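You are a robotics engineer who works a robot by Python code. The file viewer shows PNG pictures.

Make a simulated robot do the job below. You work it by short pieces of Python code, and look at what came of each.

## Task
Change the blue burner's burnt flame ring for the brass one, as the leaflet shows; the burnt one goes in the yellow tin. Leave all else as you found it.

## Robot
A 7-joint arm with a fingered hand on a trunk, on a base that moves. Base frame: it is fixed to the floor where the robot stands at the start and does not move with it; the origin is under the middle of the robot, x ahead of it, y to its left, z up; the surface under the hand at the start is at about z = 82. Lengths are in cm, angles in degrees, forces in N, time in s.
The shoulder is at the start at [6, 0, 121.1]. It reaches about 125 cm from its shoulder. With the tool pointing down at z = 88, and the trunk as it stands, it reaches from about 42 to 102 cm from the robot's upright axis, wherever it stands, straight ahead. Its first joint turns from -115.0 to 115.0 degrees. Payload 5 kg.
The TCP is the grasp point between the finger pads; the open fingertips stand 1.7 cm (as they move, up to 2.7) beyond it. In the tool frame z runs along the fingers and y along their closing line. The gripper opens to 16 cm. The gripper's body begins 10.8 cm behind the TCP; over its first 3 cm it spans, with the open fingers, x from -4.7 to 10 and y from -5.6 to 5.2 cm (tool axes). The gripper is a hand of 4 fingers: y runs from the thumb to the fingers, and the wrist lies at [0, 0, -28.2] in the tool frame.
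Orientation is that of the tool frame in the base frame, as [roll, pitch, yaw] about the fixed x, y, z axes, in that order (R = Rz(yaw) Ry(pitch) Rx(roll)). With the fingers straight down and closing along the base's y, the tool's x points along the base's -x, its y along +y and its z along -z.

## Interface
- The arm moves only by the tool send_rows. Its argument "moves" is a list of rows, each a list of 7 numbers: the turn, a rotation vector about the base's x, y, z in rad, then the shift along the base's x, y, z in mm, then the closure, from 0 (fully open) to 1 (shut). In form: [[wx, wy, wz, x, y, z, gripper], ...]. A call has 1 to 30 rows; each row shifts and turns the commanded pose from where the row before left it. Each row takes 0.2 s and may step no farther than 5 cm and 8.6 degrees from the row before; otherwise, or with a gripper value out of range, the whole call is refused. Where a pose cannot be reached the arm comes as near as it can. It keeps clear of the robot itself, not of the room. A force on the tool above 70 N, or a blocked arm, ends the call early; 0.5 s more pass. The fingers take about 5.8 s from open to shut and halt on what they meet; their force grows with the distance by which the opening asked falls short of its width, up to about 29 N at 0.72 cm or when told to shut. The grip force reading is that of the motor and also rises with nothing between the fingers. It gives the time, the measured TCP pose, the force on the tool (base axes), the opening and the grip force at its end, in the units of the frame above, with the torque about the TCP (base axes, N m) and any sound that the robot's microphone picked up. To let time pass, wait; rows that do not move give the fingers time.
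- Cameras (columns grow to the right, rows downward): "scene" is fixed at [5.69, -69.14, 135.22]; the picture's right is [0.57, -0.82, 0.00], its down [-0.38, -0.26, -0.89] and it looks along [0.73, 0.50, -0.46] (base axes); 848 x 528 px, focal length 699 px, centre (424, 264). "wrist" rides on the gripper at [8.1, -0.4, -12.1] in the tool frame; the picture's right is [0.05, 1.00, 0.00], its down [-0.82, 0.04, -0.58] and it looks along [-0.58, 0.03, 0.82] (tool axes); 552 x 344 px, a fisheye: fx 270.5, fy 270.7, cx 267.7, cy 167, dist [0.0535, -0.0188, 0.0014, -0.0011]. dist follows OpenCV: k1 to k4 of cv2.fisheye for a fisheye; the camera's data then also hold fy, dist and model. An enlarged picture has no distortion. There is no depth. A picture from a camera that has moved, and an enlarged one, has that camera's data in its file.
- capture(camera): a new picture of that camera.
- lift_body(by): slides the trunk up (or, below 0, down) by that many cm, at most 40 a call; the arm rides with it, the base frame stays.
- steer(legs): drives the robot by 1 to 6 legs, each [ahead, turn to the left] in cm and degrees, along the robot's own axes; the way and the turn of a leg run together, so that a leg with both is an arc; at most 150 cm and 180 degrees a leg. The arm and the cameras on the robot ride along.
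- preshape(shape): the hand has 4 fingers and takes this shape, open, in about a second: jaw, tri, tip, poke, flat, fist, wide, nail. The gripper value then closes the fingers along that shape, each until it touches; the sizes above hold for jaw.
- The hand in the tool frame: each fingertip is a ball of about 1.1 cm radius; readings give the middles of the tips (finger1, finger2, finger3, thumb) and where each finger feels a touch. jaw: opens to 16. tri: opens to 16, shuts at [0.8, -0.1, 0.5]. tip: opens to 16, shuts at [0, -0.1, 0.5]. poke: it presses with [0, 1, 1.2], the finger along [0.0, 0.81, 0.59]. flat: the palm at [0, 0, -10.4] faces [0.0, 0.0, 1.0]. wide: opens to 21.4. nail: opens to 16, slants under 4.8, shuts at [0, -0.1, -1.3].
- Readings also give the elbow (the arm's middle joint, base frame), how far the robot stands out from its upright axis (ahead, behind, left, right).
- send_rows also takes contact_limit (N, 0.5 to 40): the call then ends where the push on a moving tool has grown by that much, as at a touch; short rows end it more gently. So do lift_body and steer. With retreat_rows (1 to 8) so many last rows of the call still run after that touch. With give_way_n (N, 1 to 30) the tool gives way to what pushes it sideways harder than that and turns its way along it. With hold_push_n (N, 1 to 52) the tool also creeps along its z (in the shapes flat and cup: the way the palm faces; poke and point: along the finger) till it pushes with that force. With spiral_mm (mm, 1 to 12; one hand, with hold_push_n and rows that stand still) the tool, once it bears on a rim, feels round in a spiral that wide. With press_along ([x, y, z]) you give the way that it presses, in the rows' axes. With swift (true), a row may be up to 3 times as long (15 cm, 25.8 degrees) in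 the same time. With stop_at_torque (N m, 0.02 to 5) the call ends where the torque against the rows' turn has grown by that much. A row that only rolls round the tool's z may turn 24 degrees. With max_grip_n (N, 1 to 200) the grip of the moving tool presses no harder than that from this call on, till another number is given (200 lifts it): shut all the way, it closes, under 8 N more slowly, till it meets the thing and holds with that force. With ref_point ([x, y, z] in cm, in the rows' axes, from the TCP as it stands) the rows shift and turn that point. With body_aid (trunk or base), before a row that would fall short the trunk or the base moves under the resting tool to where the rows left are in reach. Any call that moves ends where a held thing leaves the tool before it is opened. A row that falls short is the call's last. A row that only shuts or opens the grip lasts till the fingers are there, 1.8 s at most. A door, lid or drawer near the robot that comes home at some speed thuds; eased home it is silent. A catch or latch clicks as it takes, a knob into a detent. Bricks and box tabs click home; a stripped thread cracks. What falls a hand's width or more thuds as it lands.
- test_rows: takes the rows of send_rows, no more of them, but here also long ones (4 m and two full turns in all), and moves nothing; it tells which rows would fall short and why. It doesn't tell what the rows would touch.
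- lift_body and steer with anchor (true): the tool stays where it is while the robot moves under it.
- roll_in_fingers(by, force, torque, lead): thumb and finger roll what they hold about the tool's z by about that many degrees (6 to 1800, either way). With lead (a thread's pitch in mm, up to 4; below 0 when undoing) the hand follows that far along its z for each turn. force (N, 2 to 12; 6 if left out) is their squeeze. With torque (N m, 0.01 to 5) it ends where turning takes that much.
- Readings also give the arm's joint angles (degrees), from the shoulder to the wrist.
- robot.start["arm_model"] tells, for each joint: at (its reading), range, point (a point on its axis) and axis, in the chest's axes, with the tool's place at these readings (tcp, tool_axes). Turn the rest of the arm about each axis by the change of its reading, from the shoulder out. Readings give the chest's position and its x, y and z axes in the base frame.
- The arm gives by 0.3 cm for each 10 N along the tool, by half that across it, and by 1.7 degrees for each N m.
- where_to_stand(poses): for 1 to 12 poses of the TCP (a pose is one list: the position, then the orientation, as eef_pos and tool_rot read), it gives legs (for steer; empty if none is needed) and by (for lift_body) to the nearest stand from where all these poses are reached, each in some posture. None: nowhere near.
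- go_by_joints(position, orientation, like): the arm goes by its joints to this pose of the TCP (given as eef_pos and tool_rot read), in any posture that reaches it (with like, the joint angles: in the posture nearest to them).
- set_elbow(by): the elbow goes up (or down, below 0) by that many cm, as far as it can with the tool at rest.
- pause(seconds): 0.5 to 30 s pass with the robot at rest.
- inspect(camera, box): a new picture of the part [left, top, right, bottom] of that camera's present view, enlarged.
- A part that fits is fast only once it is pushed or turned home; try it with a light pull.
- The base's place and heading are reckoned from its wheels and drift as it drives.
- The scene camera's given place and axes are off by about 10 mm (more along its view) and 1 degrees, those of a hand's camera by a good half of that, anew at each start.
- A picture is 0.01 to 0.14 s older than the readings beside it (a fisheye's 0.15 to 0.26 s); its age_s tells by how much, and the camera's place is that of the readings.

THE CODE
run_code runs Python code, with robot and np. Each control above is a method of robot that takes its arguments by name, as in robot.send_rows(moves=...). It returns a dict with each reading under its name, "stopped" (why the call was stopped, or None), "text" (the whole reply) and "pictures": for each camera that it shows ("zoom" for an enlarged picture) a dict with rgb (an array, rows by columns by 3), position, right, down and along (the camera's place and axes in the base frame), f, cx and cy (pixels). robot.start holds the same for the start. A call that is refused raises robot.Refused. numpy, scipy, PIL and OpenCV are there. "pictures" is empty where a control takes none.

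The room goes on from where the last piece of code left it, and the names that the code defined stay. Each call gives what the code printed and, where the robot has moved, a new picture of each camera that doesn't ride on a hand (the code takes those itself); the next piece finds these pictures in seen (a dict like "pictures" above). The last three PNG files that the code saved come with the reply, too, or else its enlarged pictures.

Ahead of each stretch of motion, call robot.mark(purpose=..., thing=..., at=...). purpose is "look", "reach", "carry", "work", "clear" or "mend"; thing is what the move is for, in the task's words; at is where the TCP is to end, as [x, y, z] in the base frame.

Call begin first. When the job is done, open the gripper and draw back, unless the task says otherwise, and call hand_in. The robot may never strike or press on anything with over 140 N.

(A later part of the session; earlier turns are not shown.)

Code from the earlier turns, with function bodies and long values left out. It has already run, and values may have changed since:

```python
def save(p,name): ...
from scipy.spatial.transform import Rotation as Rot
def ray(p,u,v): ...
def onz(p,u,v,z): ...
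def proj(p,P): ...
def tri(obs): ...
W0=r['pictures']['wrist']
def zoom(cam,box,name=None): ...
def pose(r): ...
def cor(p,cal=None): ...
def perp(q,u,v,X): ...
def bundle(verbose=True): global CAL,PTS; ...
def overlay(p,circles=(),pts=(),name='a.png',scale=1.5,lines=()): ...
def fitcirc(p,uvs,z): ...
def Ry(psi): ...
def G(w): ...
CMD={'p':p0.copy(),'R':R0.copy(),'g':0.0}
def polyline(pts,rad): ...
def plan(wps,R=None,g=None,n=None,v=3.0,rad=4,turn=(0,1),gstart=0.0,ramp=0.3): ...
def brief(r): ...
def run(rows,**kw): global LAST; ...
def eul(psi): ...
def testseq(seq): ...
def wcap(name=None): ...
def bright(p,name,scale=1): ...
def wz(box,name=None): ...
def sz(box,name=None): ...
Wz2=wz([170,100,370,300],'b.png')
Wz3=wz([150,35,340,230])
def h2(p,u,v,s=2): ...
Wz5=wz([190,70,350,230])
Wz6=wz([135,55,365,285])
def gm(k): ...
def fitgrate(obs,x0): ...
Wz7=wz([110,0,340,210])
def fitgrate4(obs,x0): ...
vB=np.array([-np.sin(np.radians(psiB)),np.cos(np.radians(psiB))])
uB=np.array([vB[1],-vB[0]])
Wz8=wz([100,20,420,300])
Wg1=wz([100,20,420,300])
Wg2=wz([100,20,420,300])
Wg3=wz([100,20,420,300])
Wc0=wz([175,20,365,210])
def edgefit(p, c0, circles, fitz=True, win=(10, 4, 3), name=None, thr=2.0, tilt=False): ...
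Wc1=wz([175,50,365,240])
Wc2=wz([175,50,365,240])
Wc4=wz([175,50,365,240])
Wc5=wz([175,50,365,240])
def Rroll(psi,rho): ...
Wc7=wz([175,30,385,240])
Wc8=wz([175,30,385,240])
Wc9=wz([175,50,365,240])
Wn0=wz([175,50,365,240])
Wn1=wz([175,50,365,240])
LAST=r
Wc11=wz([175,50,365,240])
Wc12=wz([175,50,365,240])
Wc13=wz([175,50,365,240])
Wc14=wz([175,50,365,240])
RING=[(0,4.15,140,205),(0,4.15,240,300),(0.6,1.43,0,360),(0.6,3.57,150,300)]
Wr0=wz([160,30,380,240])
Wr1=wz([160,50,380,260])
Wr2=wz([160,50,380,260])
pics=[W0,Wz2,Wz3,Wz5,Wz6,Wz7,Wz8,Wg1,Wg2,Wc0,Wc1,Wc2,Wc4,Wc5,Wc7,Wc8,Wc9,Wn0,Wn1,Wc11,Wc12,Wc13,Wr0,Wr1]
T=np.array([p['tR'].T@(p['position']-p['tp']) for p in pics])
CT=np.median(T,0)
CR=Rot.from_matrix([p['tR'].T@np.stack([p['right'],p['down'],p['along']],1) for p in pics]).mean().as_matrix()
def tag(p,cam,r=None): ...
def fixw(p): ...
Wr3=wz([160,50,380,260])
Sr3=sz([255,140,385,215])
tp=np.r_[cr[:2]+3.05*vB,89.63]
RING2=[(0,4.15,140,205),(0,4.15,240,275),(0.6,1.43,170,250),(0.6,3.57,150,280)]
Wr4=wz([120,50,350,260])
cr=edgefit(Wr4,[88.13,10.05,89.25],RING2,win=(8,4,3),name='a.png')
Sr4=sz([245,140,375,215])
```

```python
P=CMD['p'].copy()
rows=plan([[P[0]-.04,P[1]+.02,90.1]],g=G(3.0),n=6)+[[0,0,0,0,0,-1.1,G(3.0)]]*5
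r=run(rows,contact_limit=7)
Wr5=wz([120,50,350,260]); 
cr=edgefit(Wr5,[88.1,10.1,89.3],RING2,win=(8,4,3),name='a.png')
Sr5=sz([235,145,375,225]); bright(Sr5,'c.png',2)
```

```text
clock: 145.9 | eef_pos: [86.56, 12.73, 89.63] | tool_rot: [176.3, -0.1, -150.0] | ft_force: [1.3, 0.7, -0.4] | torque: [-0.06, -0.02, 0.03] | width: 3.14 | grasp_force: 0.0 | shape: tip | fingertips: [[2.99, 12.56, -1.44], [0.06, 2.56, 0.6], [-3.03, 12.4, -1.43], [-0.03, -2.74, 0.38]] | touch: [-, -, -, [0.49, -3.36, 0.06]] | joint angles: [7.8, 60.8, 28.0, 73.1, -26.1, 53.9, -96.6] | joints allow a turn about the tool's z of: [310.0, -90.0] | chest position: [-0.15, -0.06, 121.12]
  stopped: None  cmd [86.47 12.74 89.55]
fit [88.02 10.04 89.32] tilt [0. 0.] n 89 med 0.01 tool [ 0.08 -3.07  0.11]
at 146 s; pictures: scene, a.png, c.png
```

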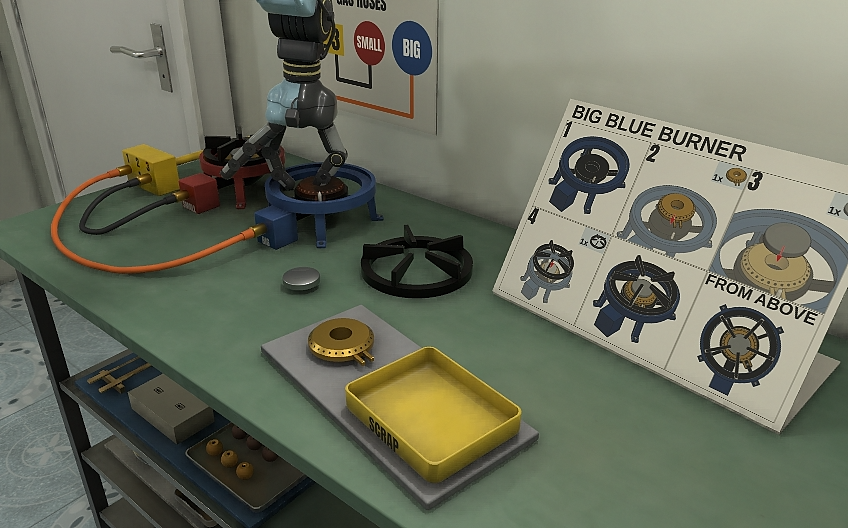

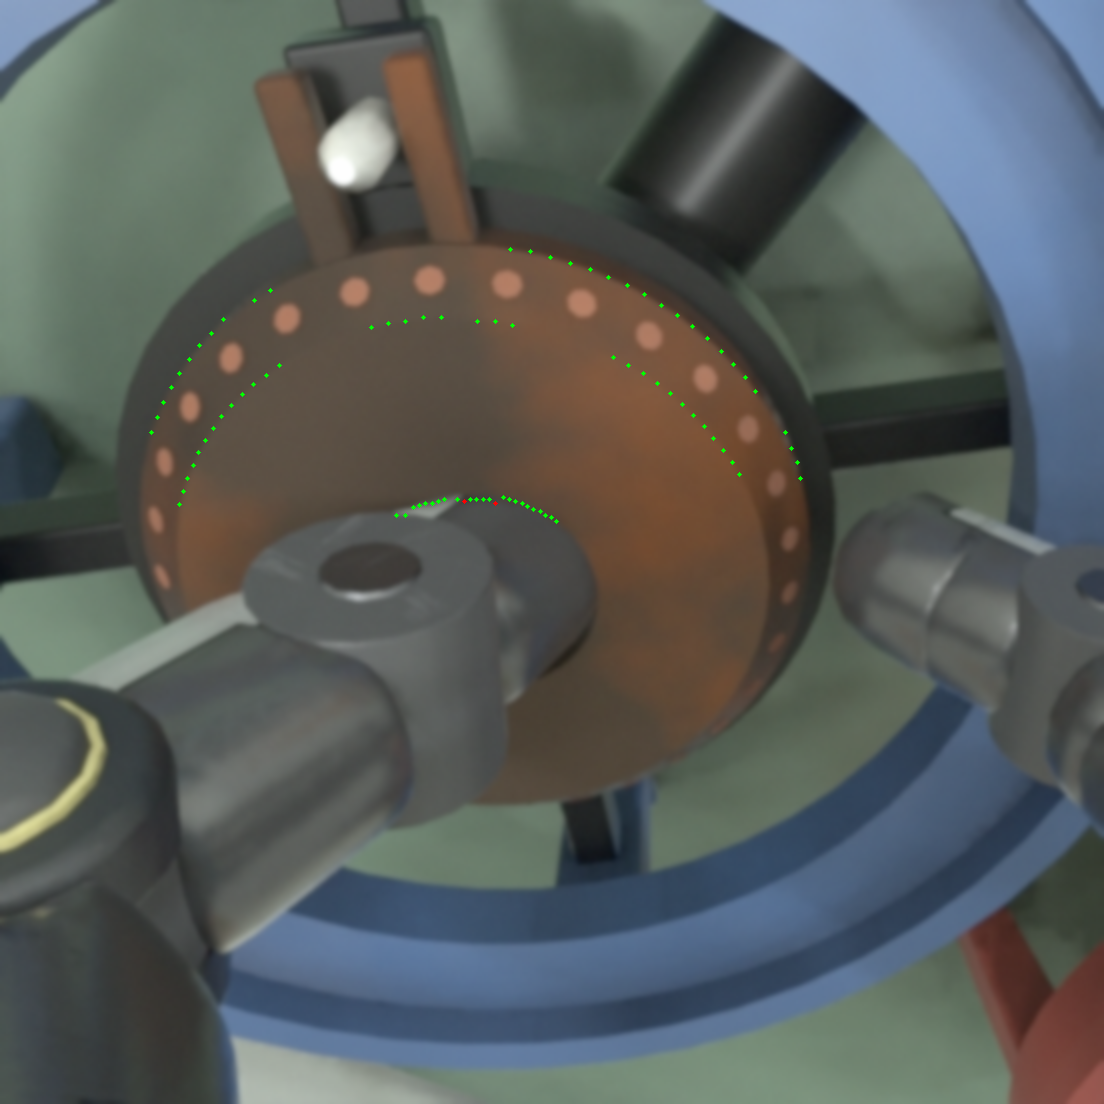

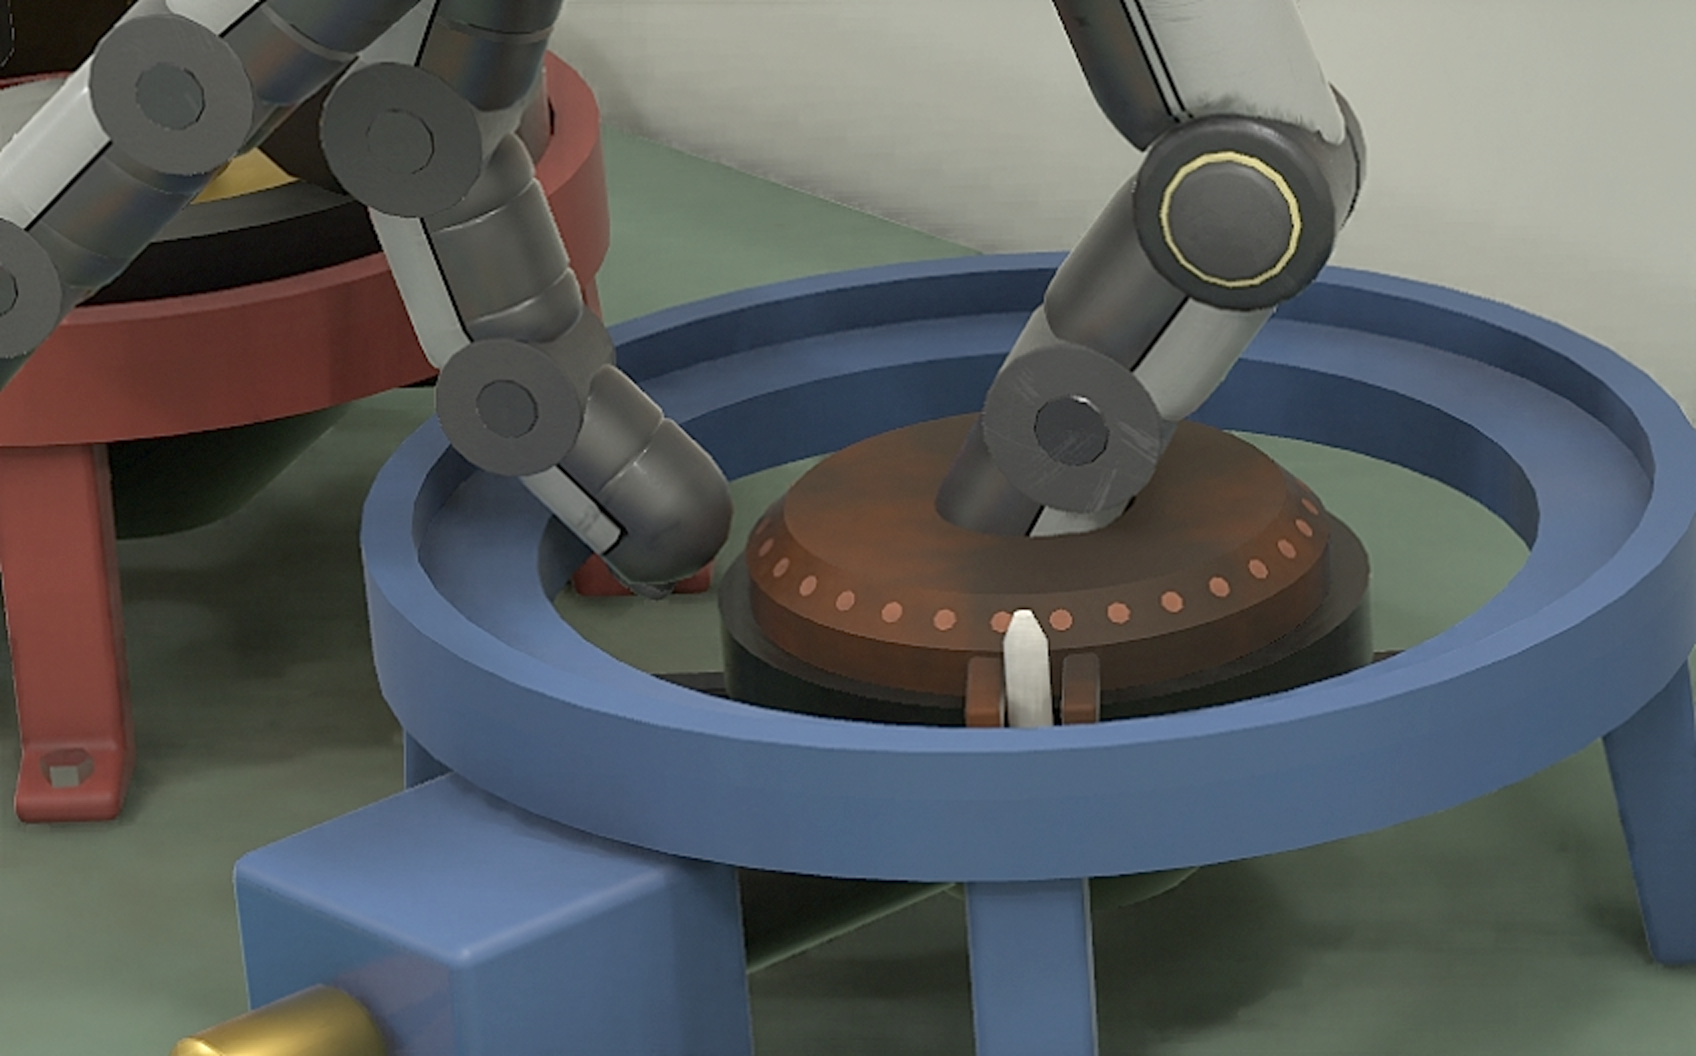

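```python
dv=np.r_[-1.5*vB-0.6*uB,1.6]
r=run([[0,0,0,*(dv/2),G(2.8)],[0,0,0,*(dv/2),G(2.6)]]+[[0,0,0,0,0,0,G(1.0)]]*5)
Wr6=wz([120,50,350,260]); 
RING3=[(0,4.15,140,205),(0,4.15,240,275),(0.6,3.57,150,280)]
cr=edgefit(Wr6,[88.1,10.1,89.3],RING3,win=(8,4,3),name='a.png')
Sr6=sz([235,145,375,225]); bright(Sr6,'c.png',1)
```

```text
clock: 147.6 | eef_pos: [86.5, 12.53, 89.62] | tool_rot: [175.8, 0.0, -149.6] | ft_force: [2.7, -0.5, 0.2] | mean force: [2.45, 0.01, -0.17] | torque: [0.21, 0.1, 0.18] | width: 2.5 | grasp_force: 29.2 | shape: tip | fingertips: [[3.04, 9.74, 0.41], [0.06, 1.81, 0.53], [-3.05, 10.0, 0.23], [-0.08, -2.26, 0.27]] | touch: [-, [-0.37, 1.59, 1.37], -, [0.27, -1.38, 0.38]] | joint angles: [8.3, 60.9, 28.4, 72.9, -25.9, 54.2, -97.4] | joints allow a turn about the tool's z of: [310.0, -90.0] | chest position: [-0.12, -0.06, 121.12]
  stopped: None  cmd [86.49 12.58 89.71]
fit [87.87 10.03 89.4 ] tilt [0. 0.] n 61 med 0.009 tool [ 0.08 -2.86  0.01]
at 148 s; pictures: scene, a.png, c.png
```

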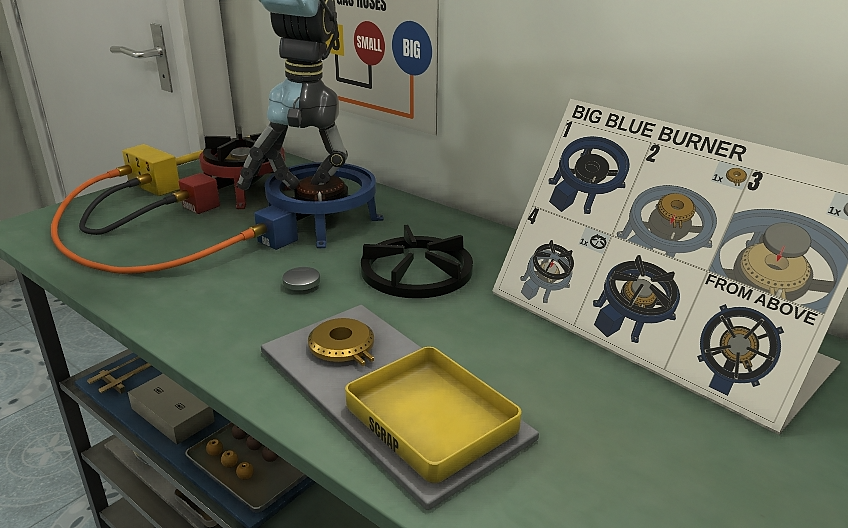

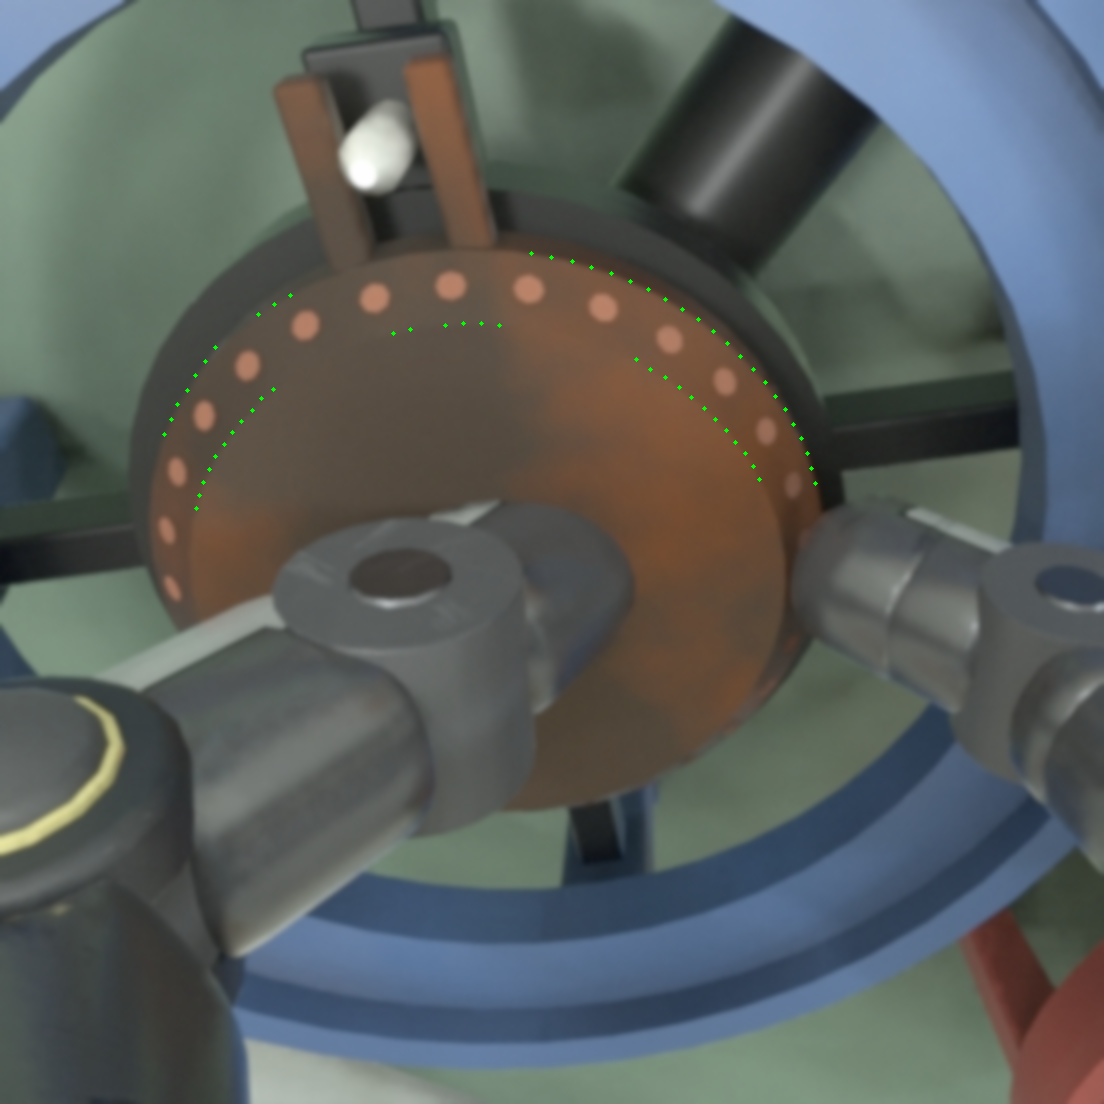

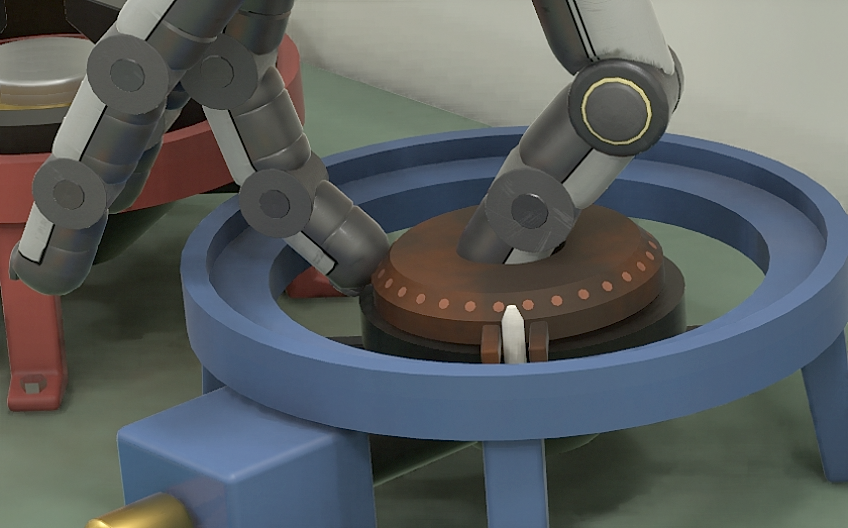

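```python
robot.mark(purpose='carry',thing="burnt flame ring",at=[53.1,-33.4,86.0])
g=G(1.0); rvt=np.r_[uB,0]*np.radians(2.4); dv=np.r_[0.8*uB-0.5*vB,4.2]
r=run([[0,0,0,0,0,0,g]]*2+[[*(rvt/3),*(dv/3),g]]*3,max_grip_n=13)
Wr6=wz([120,50,350,260]); 
cr=edgefit(Wr6,[88.0,10.05,89.6],RING3,win=(8,4,3),name='a.png',tilt=True)
Sr6=sz([270,150,360,205]); bright(Sr6,'c.png',2)
```

```text
clock: 149.0 | eef_pos: [86.7, 12.55, 90.09] | tool_rot: [173.6, -0.1, -150.2] | ft_force: [4.9, 0.4, -1.5] | torque: [0.06, 0.0, 0.06] | width: 2.19 | grasp_force: 13.0 | shape: tip | fingertips: [[2.98, 9.35, 0.5], [-0.04, 1.65, 0.43], [-3.08, 9.49, 0.52], [-0.01, -2.27, 0.37]] | touch: [-, [0.07, 1.03, 1.0], -, [0.36, -1.38, 0.55]] | joint angles: [9.4, 61.4, 29.6, 71.8, -24.5, 55.6, -98.5] | joints allow a turn about the tool's z of: [310.0, -90.0] | chest position: [-0.11, -0.06, 121.11]
  stopped: None  cmd [86.59 12.58 90.13]
fit [88.03 10.06 89.2 ] tilt [-1.33  2.02] n 61 med 0.006 tool [ 0.08 -2.9   0.57]
at 149 s; pictures: scene, a.png, c.png
```

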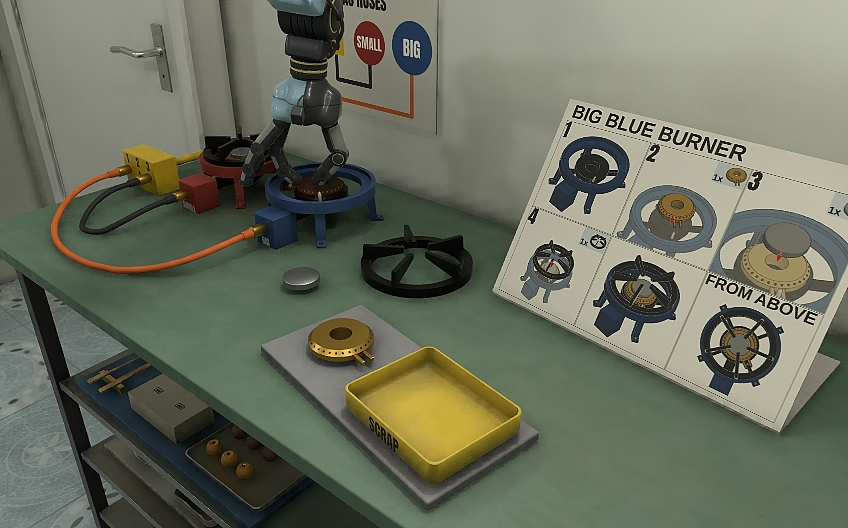

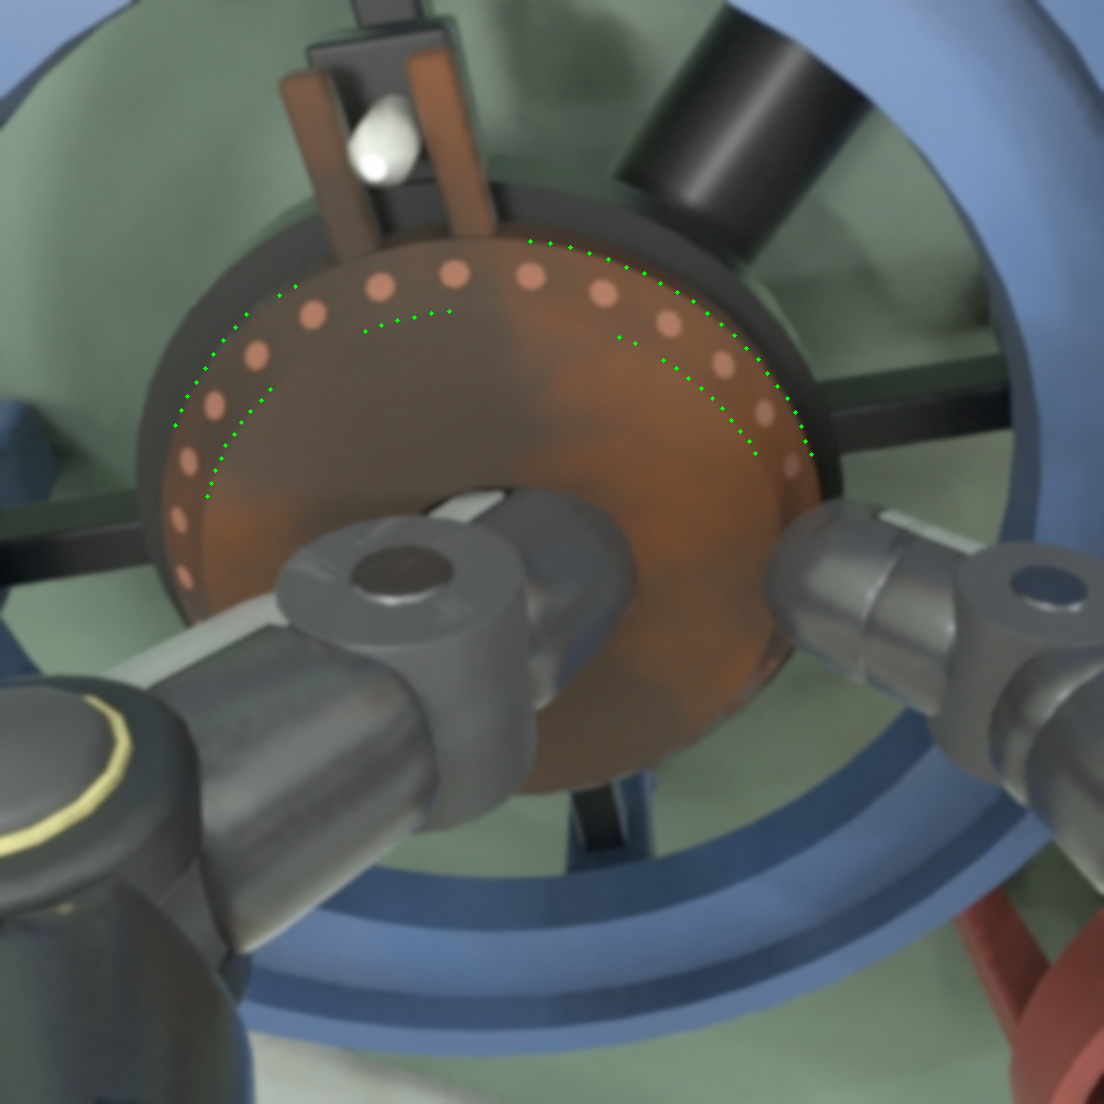

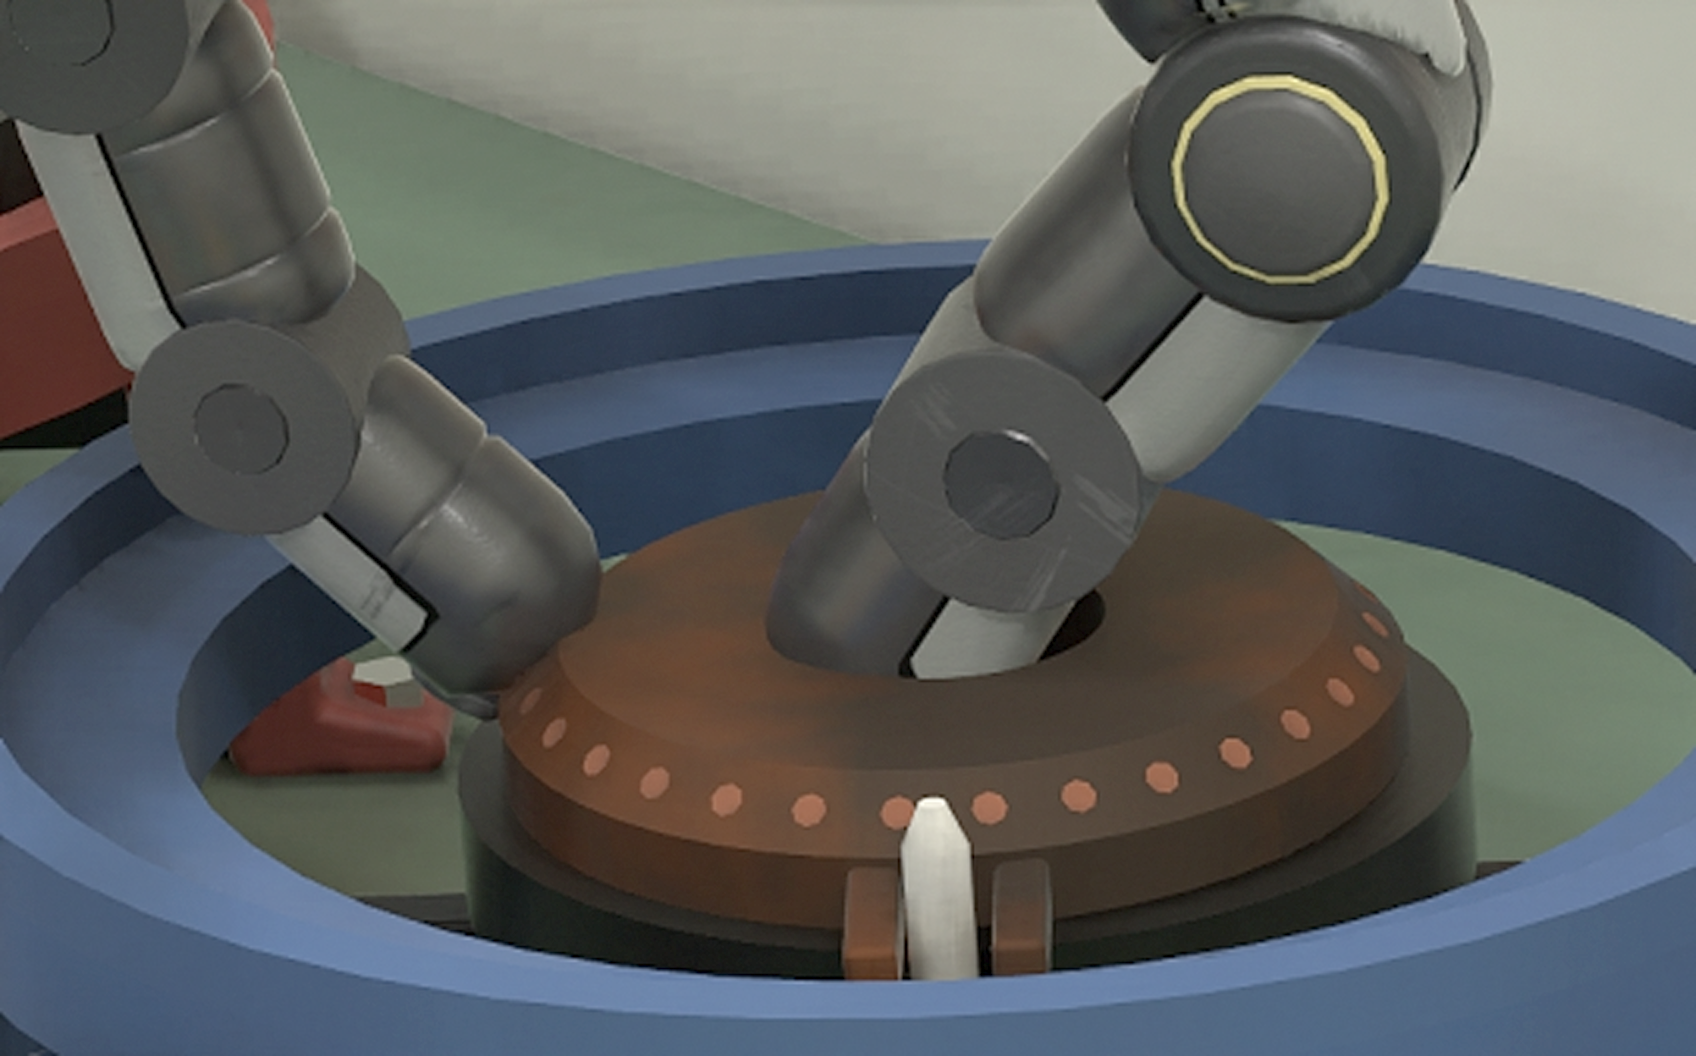

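```python
psiR=40.; uR=np.array([np.cos(np.radians(psiR)),np.sin(np.radians(psiR))]); vR=np.array([-uR[1],uR[0]])
tp=np.r_[np.array([88.0,10.06])+3.0*vR,89.62]
robot.mark(purpose='mend',thing="burnt flame ring",at=tp.tolist())
r=run(plan([tp+[-0.07,0.02,-0.02]],Rroll(psiR,3.7),G(3.0),n=6),max_grip_n=200)
Wr7=wz([120,50,350,260]); 
cr=edgefit(Wr7,[88.0,10.05,89.3],RING3,win=(8,4,3),name='a.png')
Sr7=sz([270,150,360,205]); bright(Sr7,'c.png',2)
```

```text
clock: 151.1 | eef_pos: [86.15, 12.43, 89.54] | tool_rot: [175.9, 0.0, -139.9] | ft_force: [2.3, 0.2, 1.1] | torque: [-0.01, -0.03, 0.02] | width: 3.1 | grasp_force: 0.1 | shape: tip | fingertips: [[2.98, 9.35, 0.5], [-0.09, 2.01, 0.41], [-3.08, 9.49, 0.52], [0.07, -2.81, 0.28]] | touch: [-, -, -, [0.63, -2.33, 0.27]] | joint angles: [9.2, 61.0, 30.2, 73.6, -28.2, 54.9, -105.5] | joints allow a turn about the tool's z of: [320.0, -80.0] | chest position: [-0.13, -0.05, 121.12]
  stopped: None  cmd [86.   12.38 89.6 ]
fit [88.15 10.03 89.19] tilt [0. 0.] n 66 med 0.006 tool [ 0.02 -3.15  0.13]
at 151 s; pictures: scene, a.png, c.png
```

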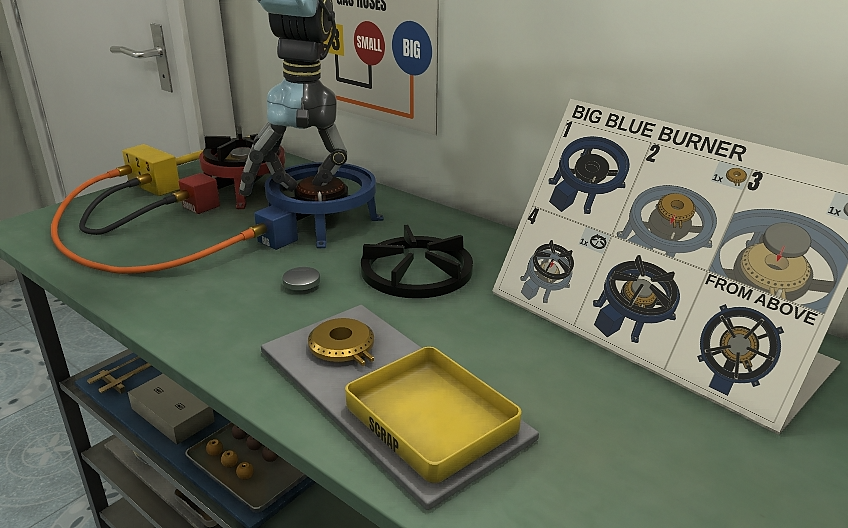

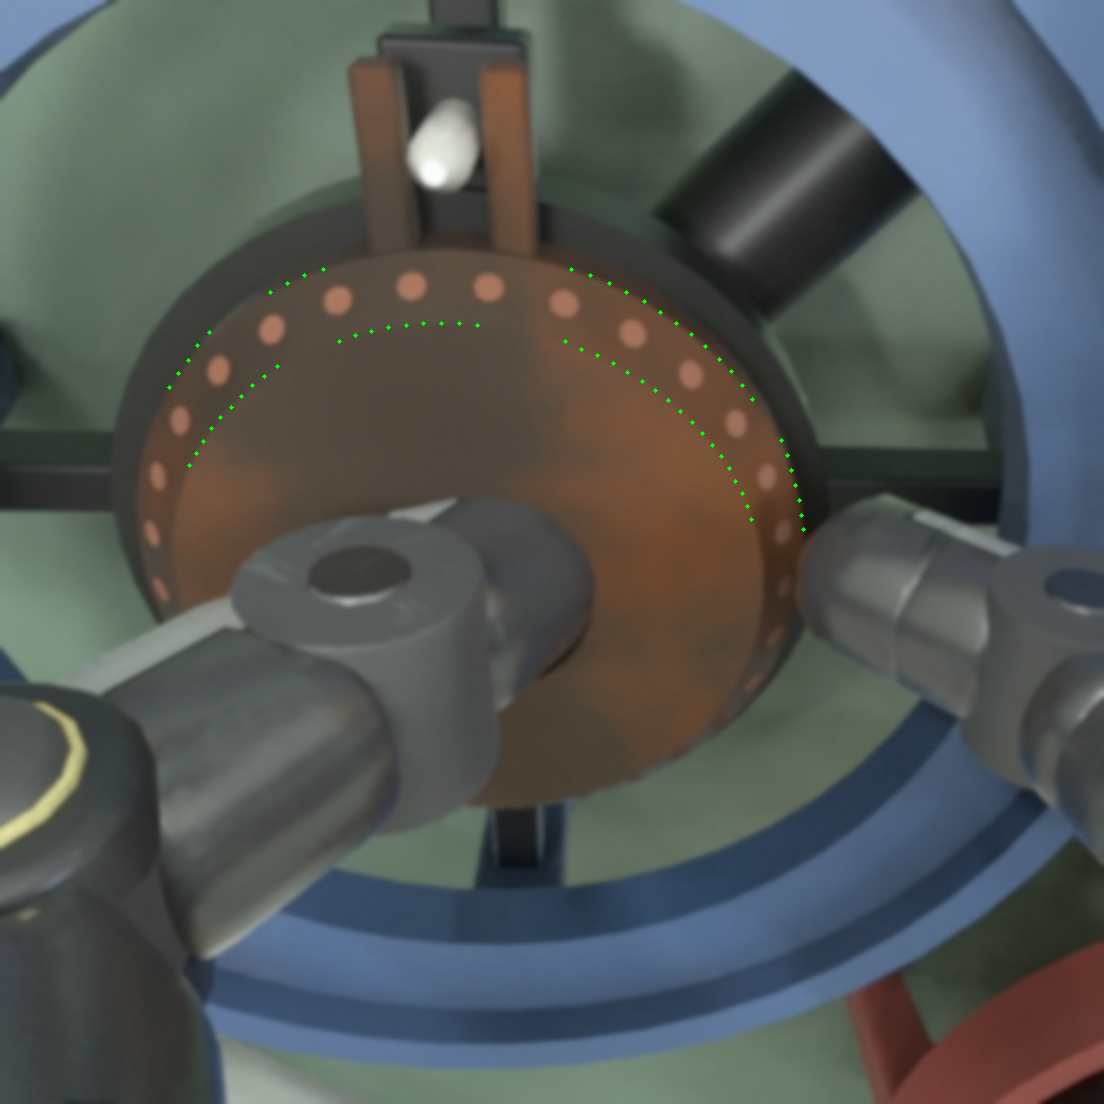

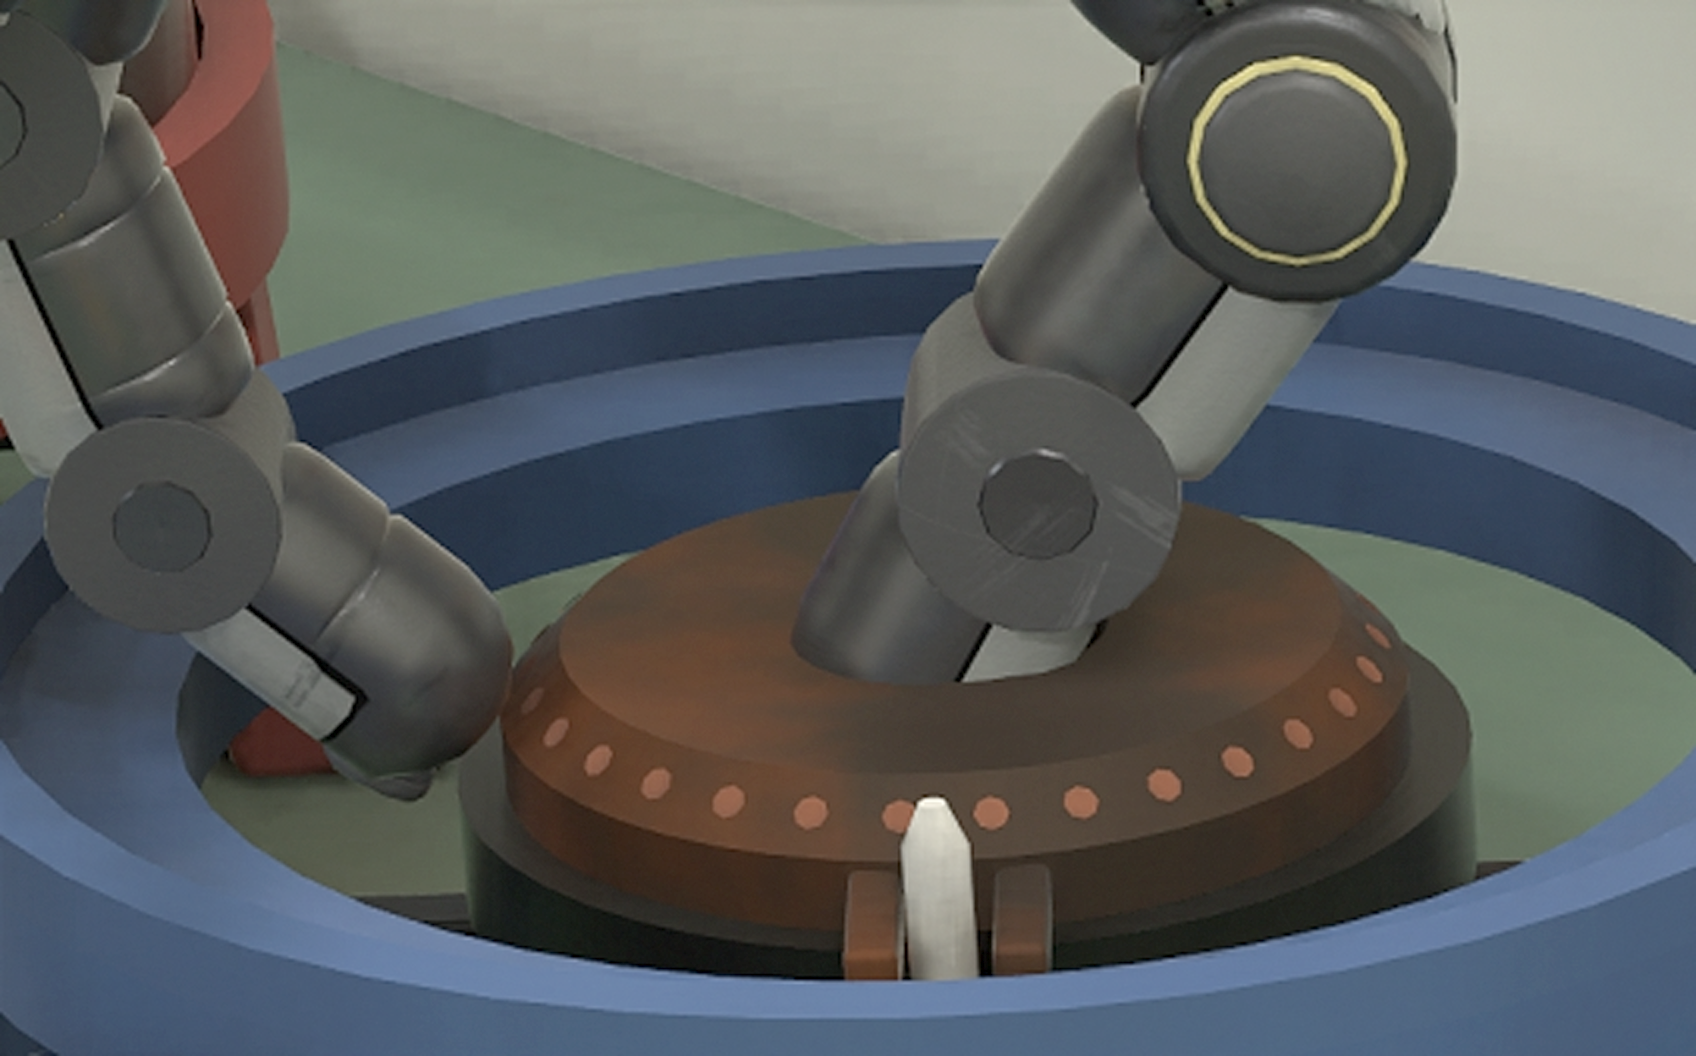

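```python
rvt=np.r_[uR,0]*np.radians(-2.0); dv=np.r_[1.0*uR+0.6*vR,-2.6]
r=run([[*(rvt/3),*(dv/3),G(3.0)]]*3)
Sr8=sz([270,150,360,205]); bright(Sr8,'b.png',2)
r=run([[0,0,0,*(-0.6*vR),0,G(1.0)]]+[[0,0,0,0,0,0,G(1.0)]]*4)
Wr8=wz([120,50,350,260]); 
cr=edgefit(Wr8,[88.1,10.05,89.3],RING3,win=(8,4,3))
Sr8=sz([270,150,360,205]); bright(Sr8,'c.png',2)
```

```text
clock: 152.2 | eef_pos: [86.19, 12.38, 89.4] | tool_rot: [178.1, -0.1, -139.9] | ft_force: [3.0, 0.8, 2.1] | torque: [-0.01, 0.0, 0.06] | width: 2.93 | grasp_force: 0.1 | shape: tip | fingertips: [[2.98, 9.35, 0.5], [-0.09, 2.01, 0.41], [-3.08, 9.49, 0.52], [-0.02, -2.73, 0.38]] | touch: [-, [-0.14, 1.01, 0.54], -, [0.6, -2.04, 0.38]] | joint angles: [8.1, 60.3, 28.9, 74.8, -29.5, 53.4, -103.8] | joints allow a turn about the tool's z of: [320.0, -80.0] | chest position: [-0.13, -0.07, 121.12]
  stopped: None  cmd [86.04 12.49 89.34]
clock: 153.6 | eef_pos: [86.07, 12.4, 89.4] | tool_rot: [178.0, -0.2, -139.9] | ft_force: [2.7, -1.2, 1.4] | mean force: [3.63, -1.14, 1.02] | torque: [0.07, 0.03, 0.06] | width: 2.64 | grasp_force: 28.9 | shape: tip | fingertips: [[3.03, 9.58, 0.47], [0.03, 1.81, 0.36], [-2.98, 9.61, 0.42], [-0.02, -2.45, 0.43]] | touch: [-, [-0.23, 1.13, 0.59], -, [0.2, -1.8, 0.34]] | joint angles: [8.1, 60.5, 28.9, 74.5, -29.5, 53.5, -104.0] | joints allow a turn about the tool's z of: [320.0, -80.0] | chest position: [-0.13, -0.07, 121.12]
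  stopped: None  cmd [86.08 12.44 89.34]
fit [88.01  9.94 89.37] tilt [0. 0.] n 66 med 0.007 tool [ 0.1  -3.13 -0.08]
at 154 s; pictures: scene, b.png, c.png
```

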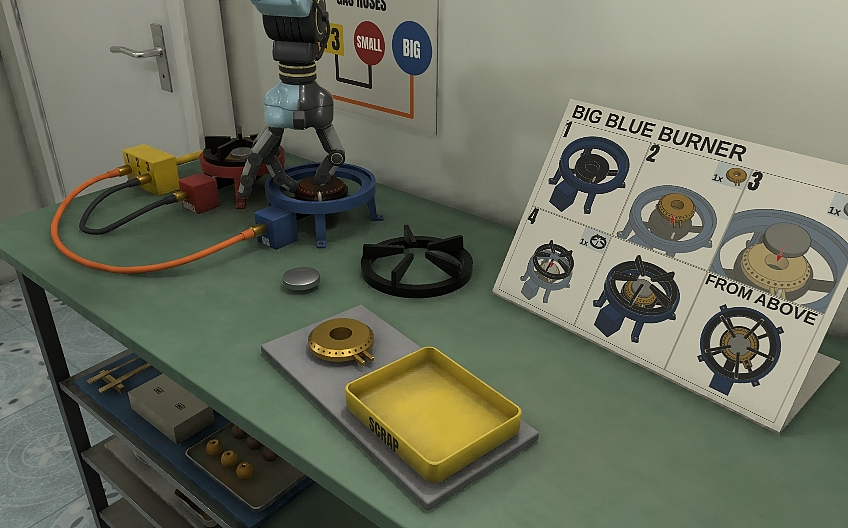

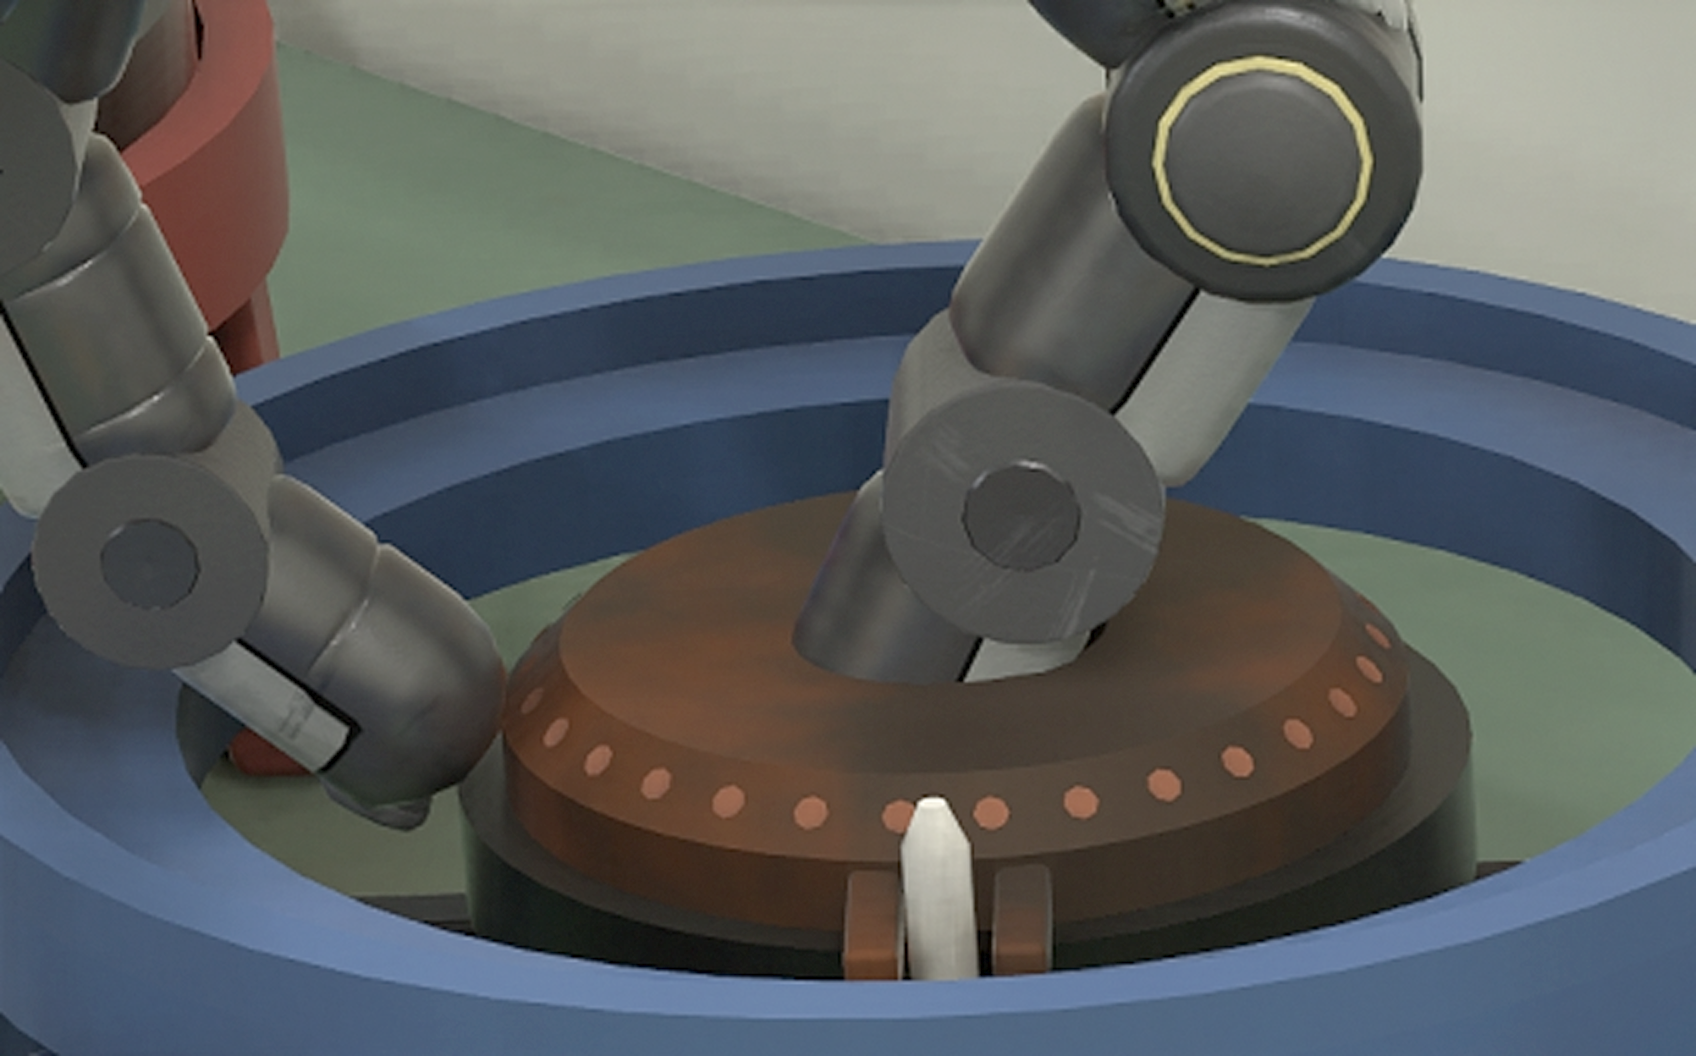

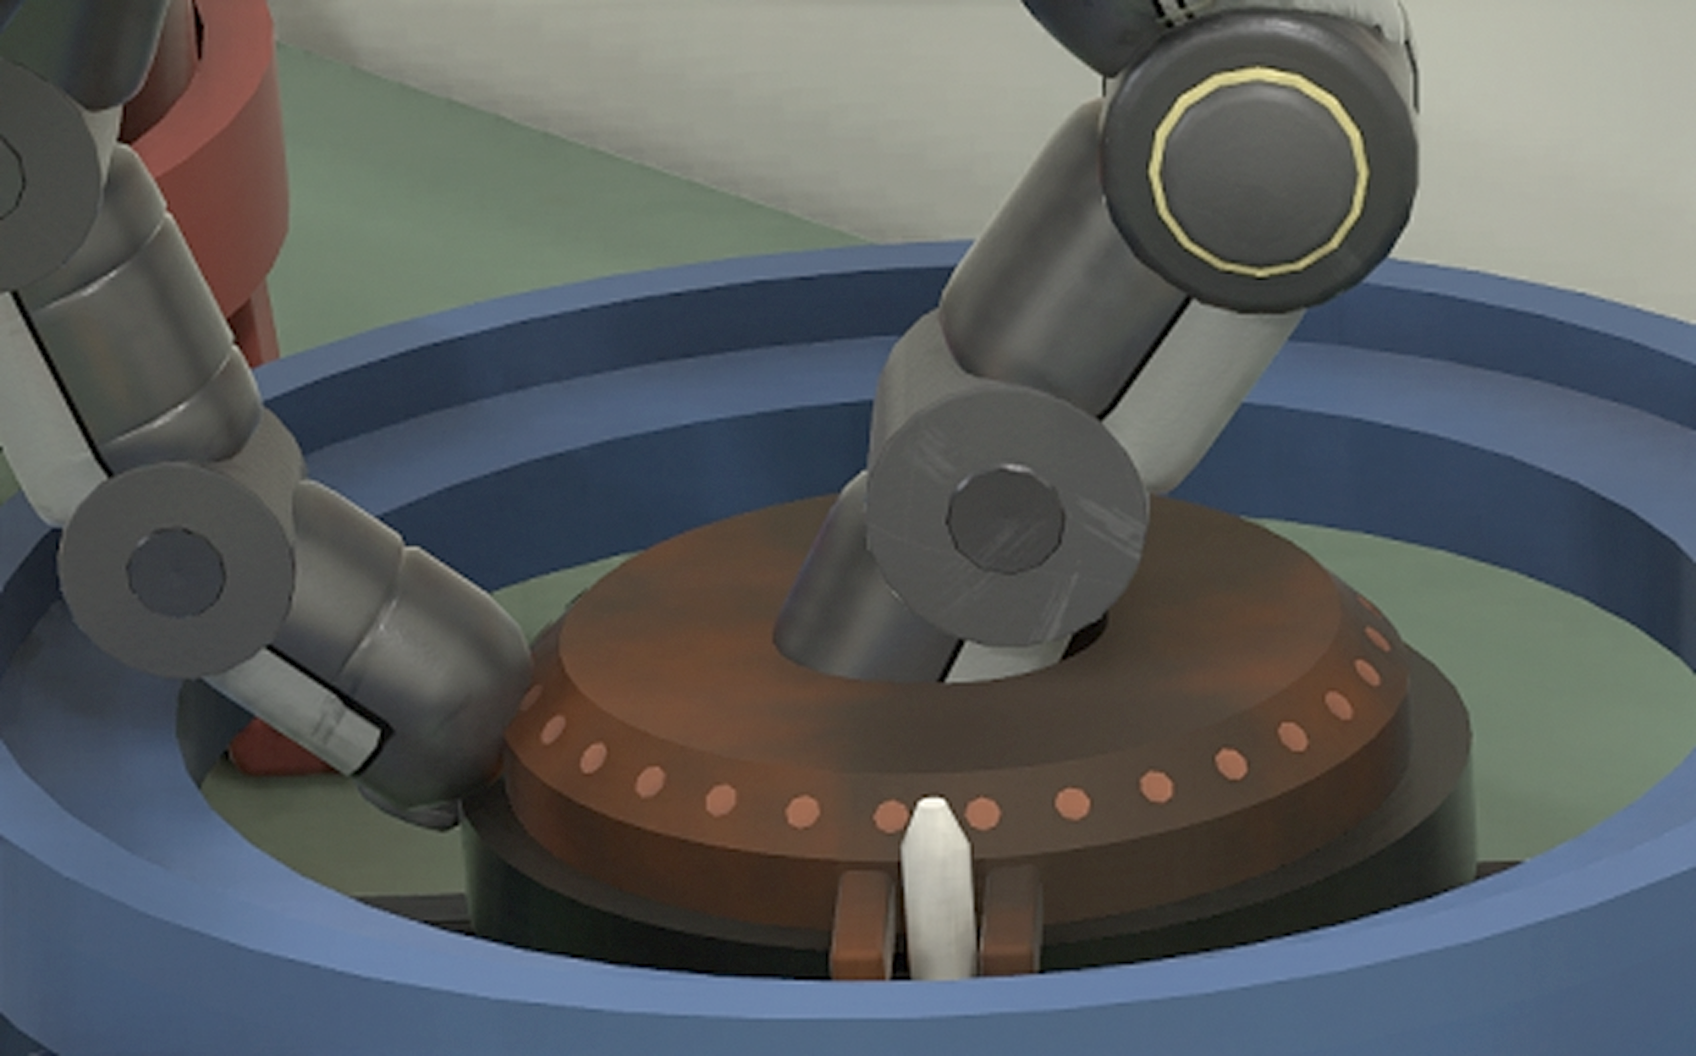

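```python
robot.mark(purpose='carry',thing='burnt flame ring',at=[86.16,12.44,92.3])
rows=plan([np.array([86.16,12.44,89.6]),np.array([86.16,12.44,92.3])],n=10,rad=0.2)
r=run(rows+[[0,0,0,0,0,0,CMD['g']]]*2)
Wr20=wz([160,50,380,260],'a.png'); Sr20=sz([255,135,385,215],'b.png')
```

```text
clock: 156.1 | eef_pos: [86.04, 12.32, 92.31] | tool_rot: [177.9, -0.2, -139.9] | ft_force: [0.4, 0.2, -2.5] | mean force: [0.11, -0.78, -2.91] | torque: [0.07, 0.09, 0.02] | width: 2.26 | grasp_force: 28.6 | shape: tip | fingertips: [[3.01, 9.48, 0.38], [0.09, 1.51, 0.36], [-3.05, 9.52, 0.4], [0.06, -2.27, 0.32]] | touch: [-, [-0.21, 0.99, 1.0], -, [0.23, -1.67, 0.47]] | joint angles: [8.6, 58.5, 29.6, 74.7, -28.6, 55.4, -104.3] | joints allow a turn about the tool's z of: [320.0, -80.0] | chest position: [-0.12, -0.06, 121.12]
  stopped: None  cmd [86.16 12.44 92.3 ]
at 156 s; pictures: scene, a.png, b.png
```

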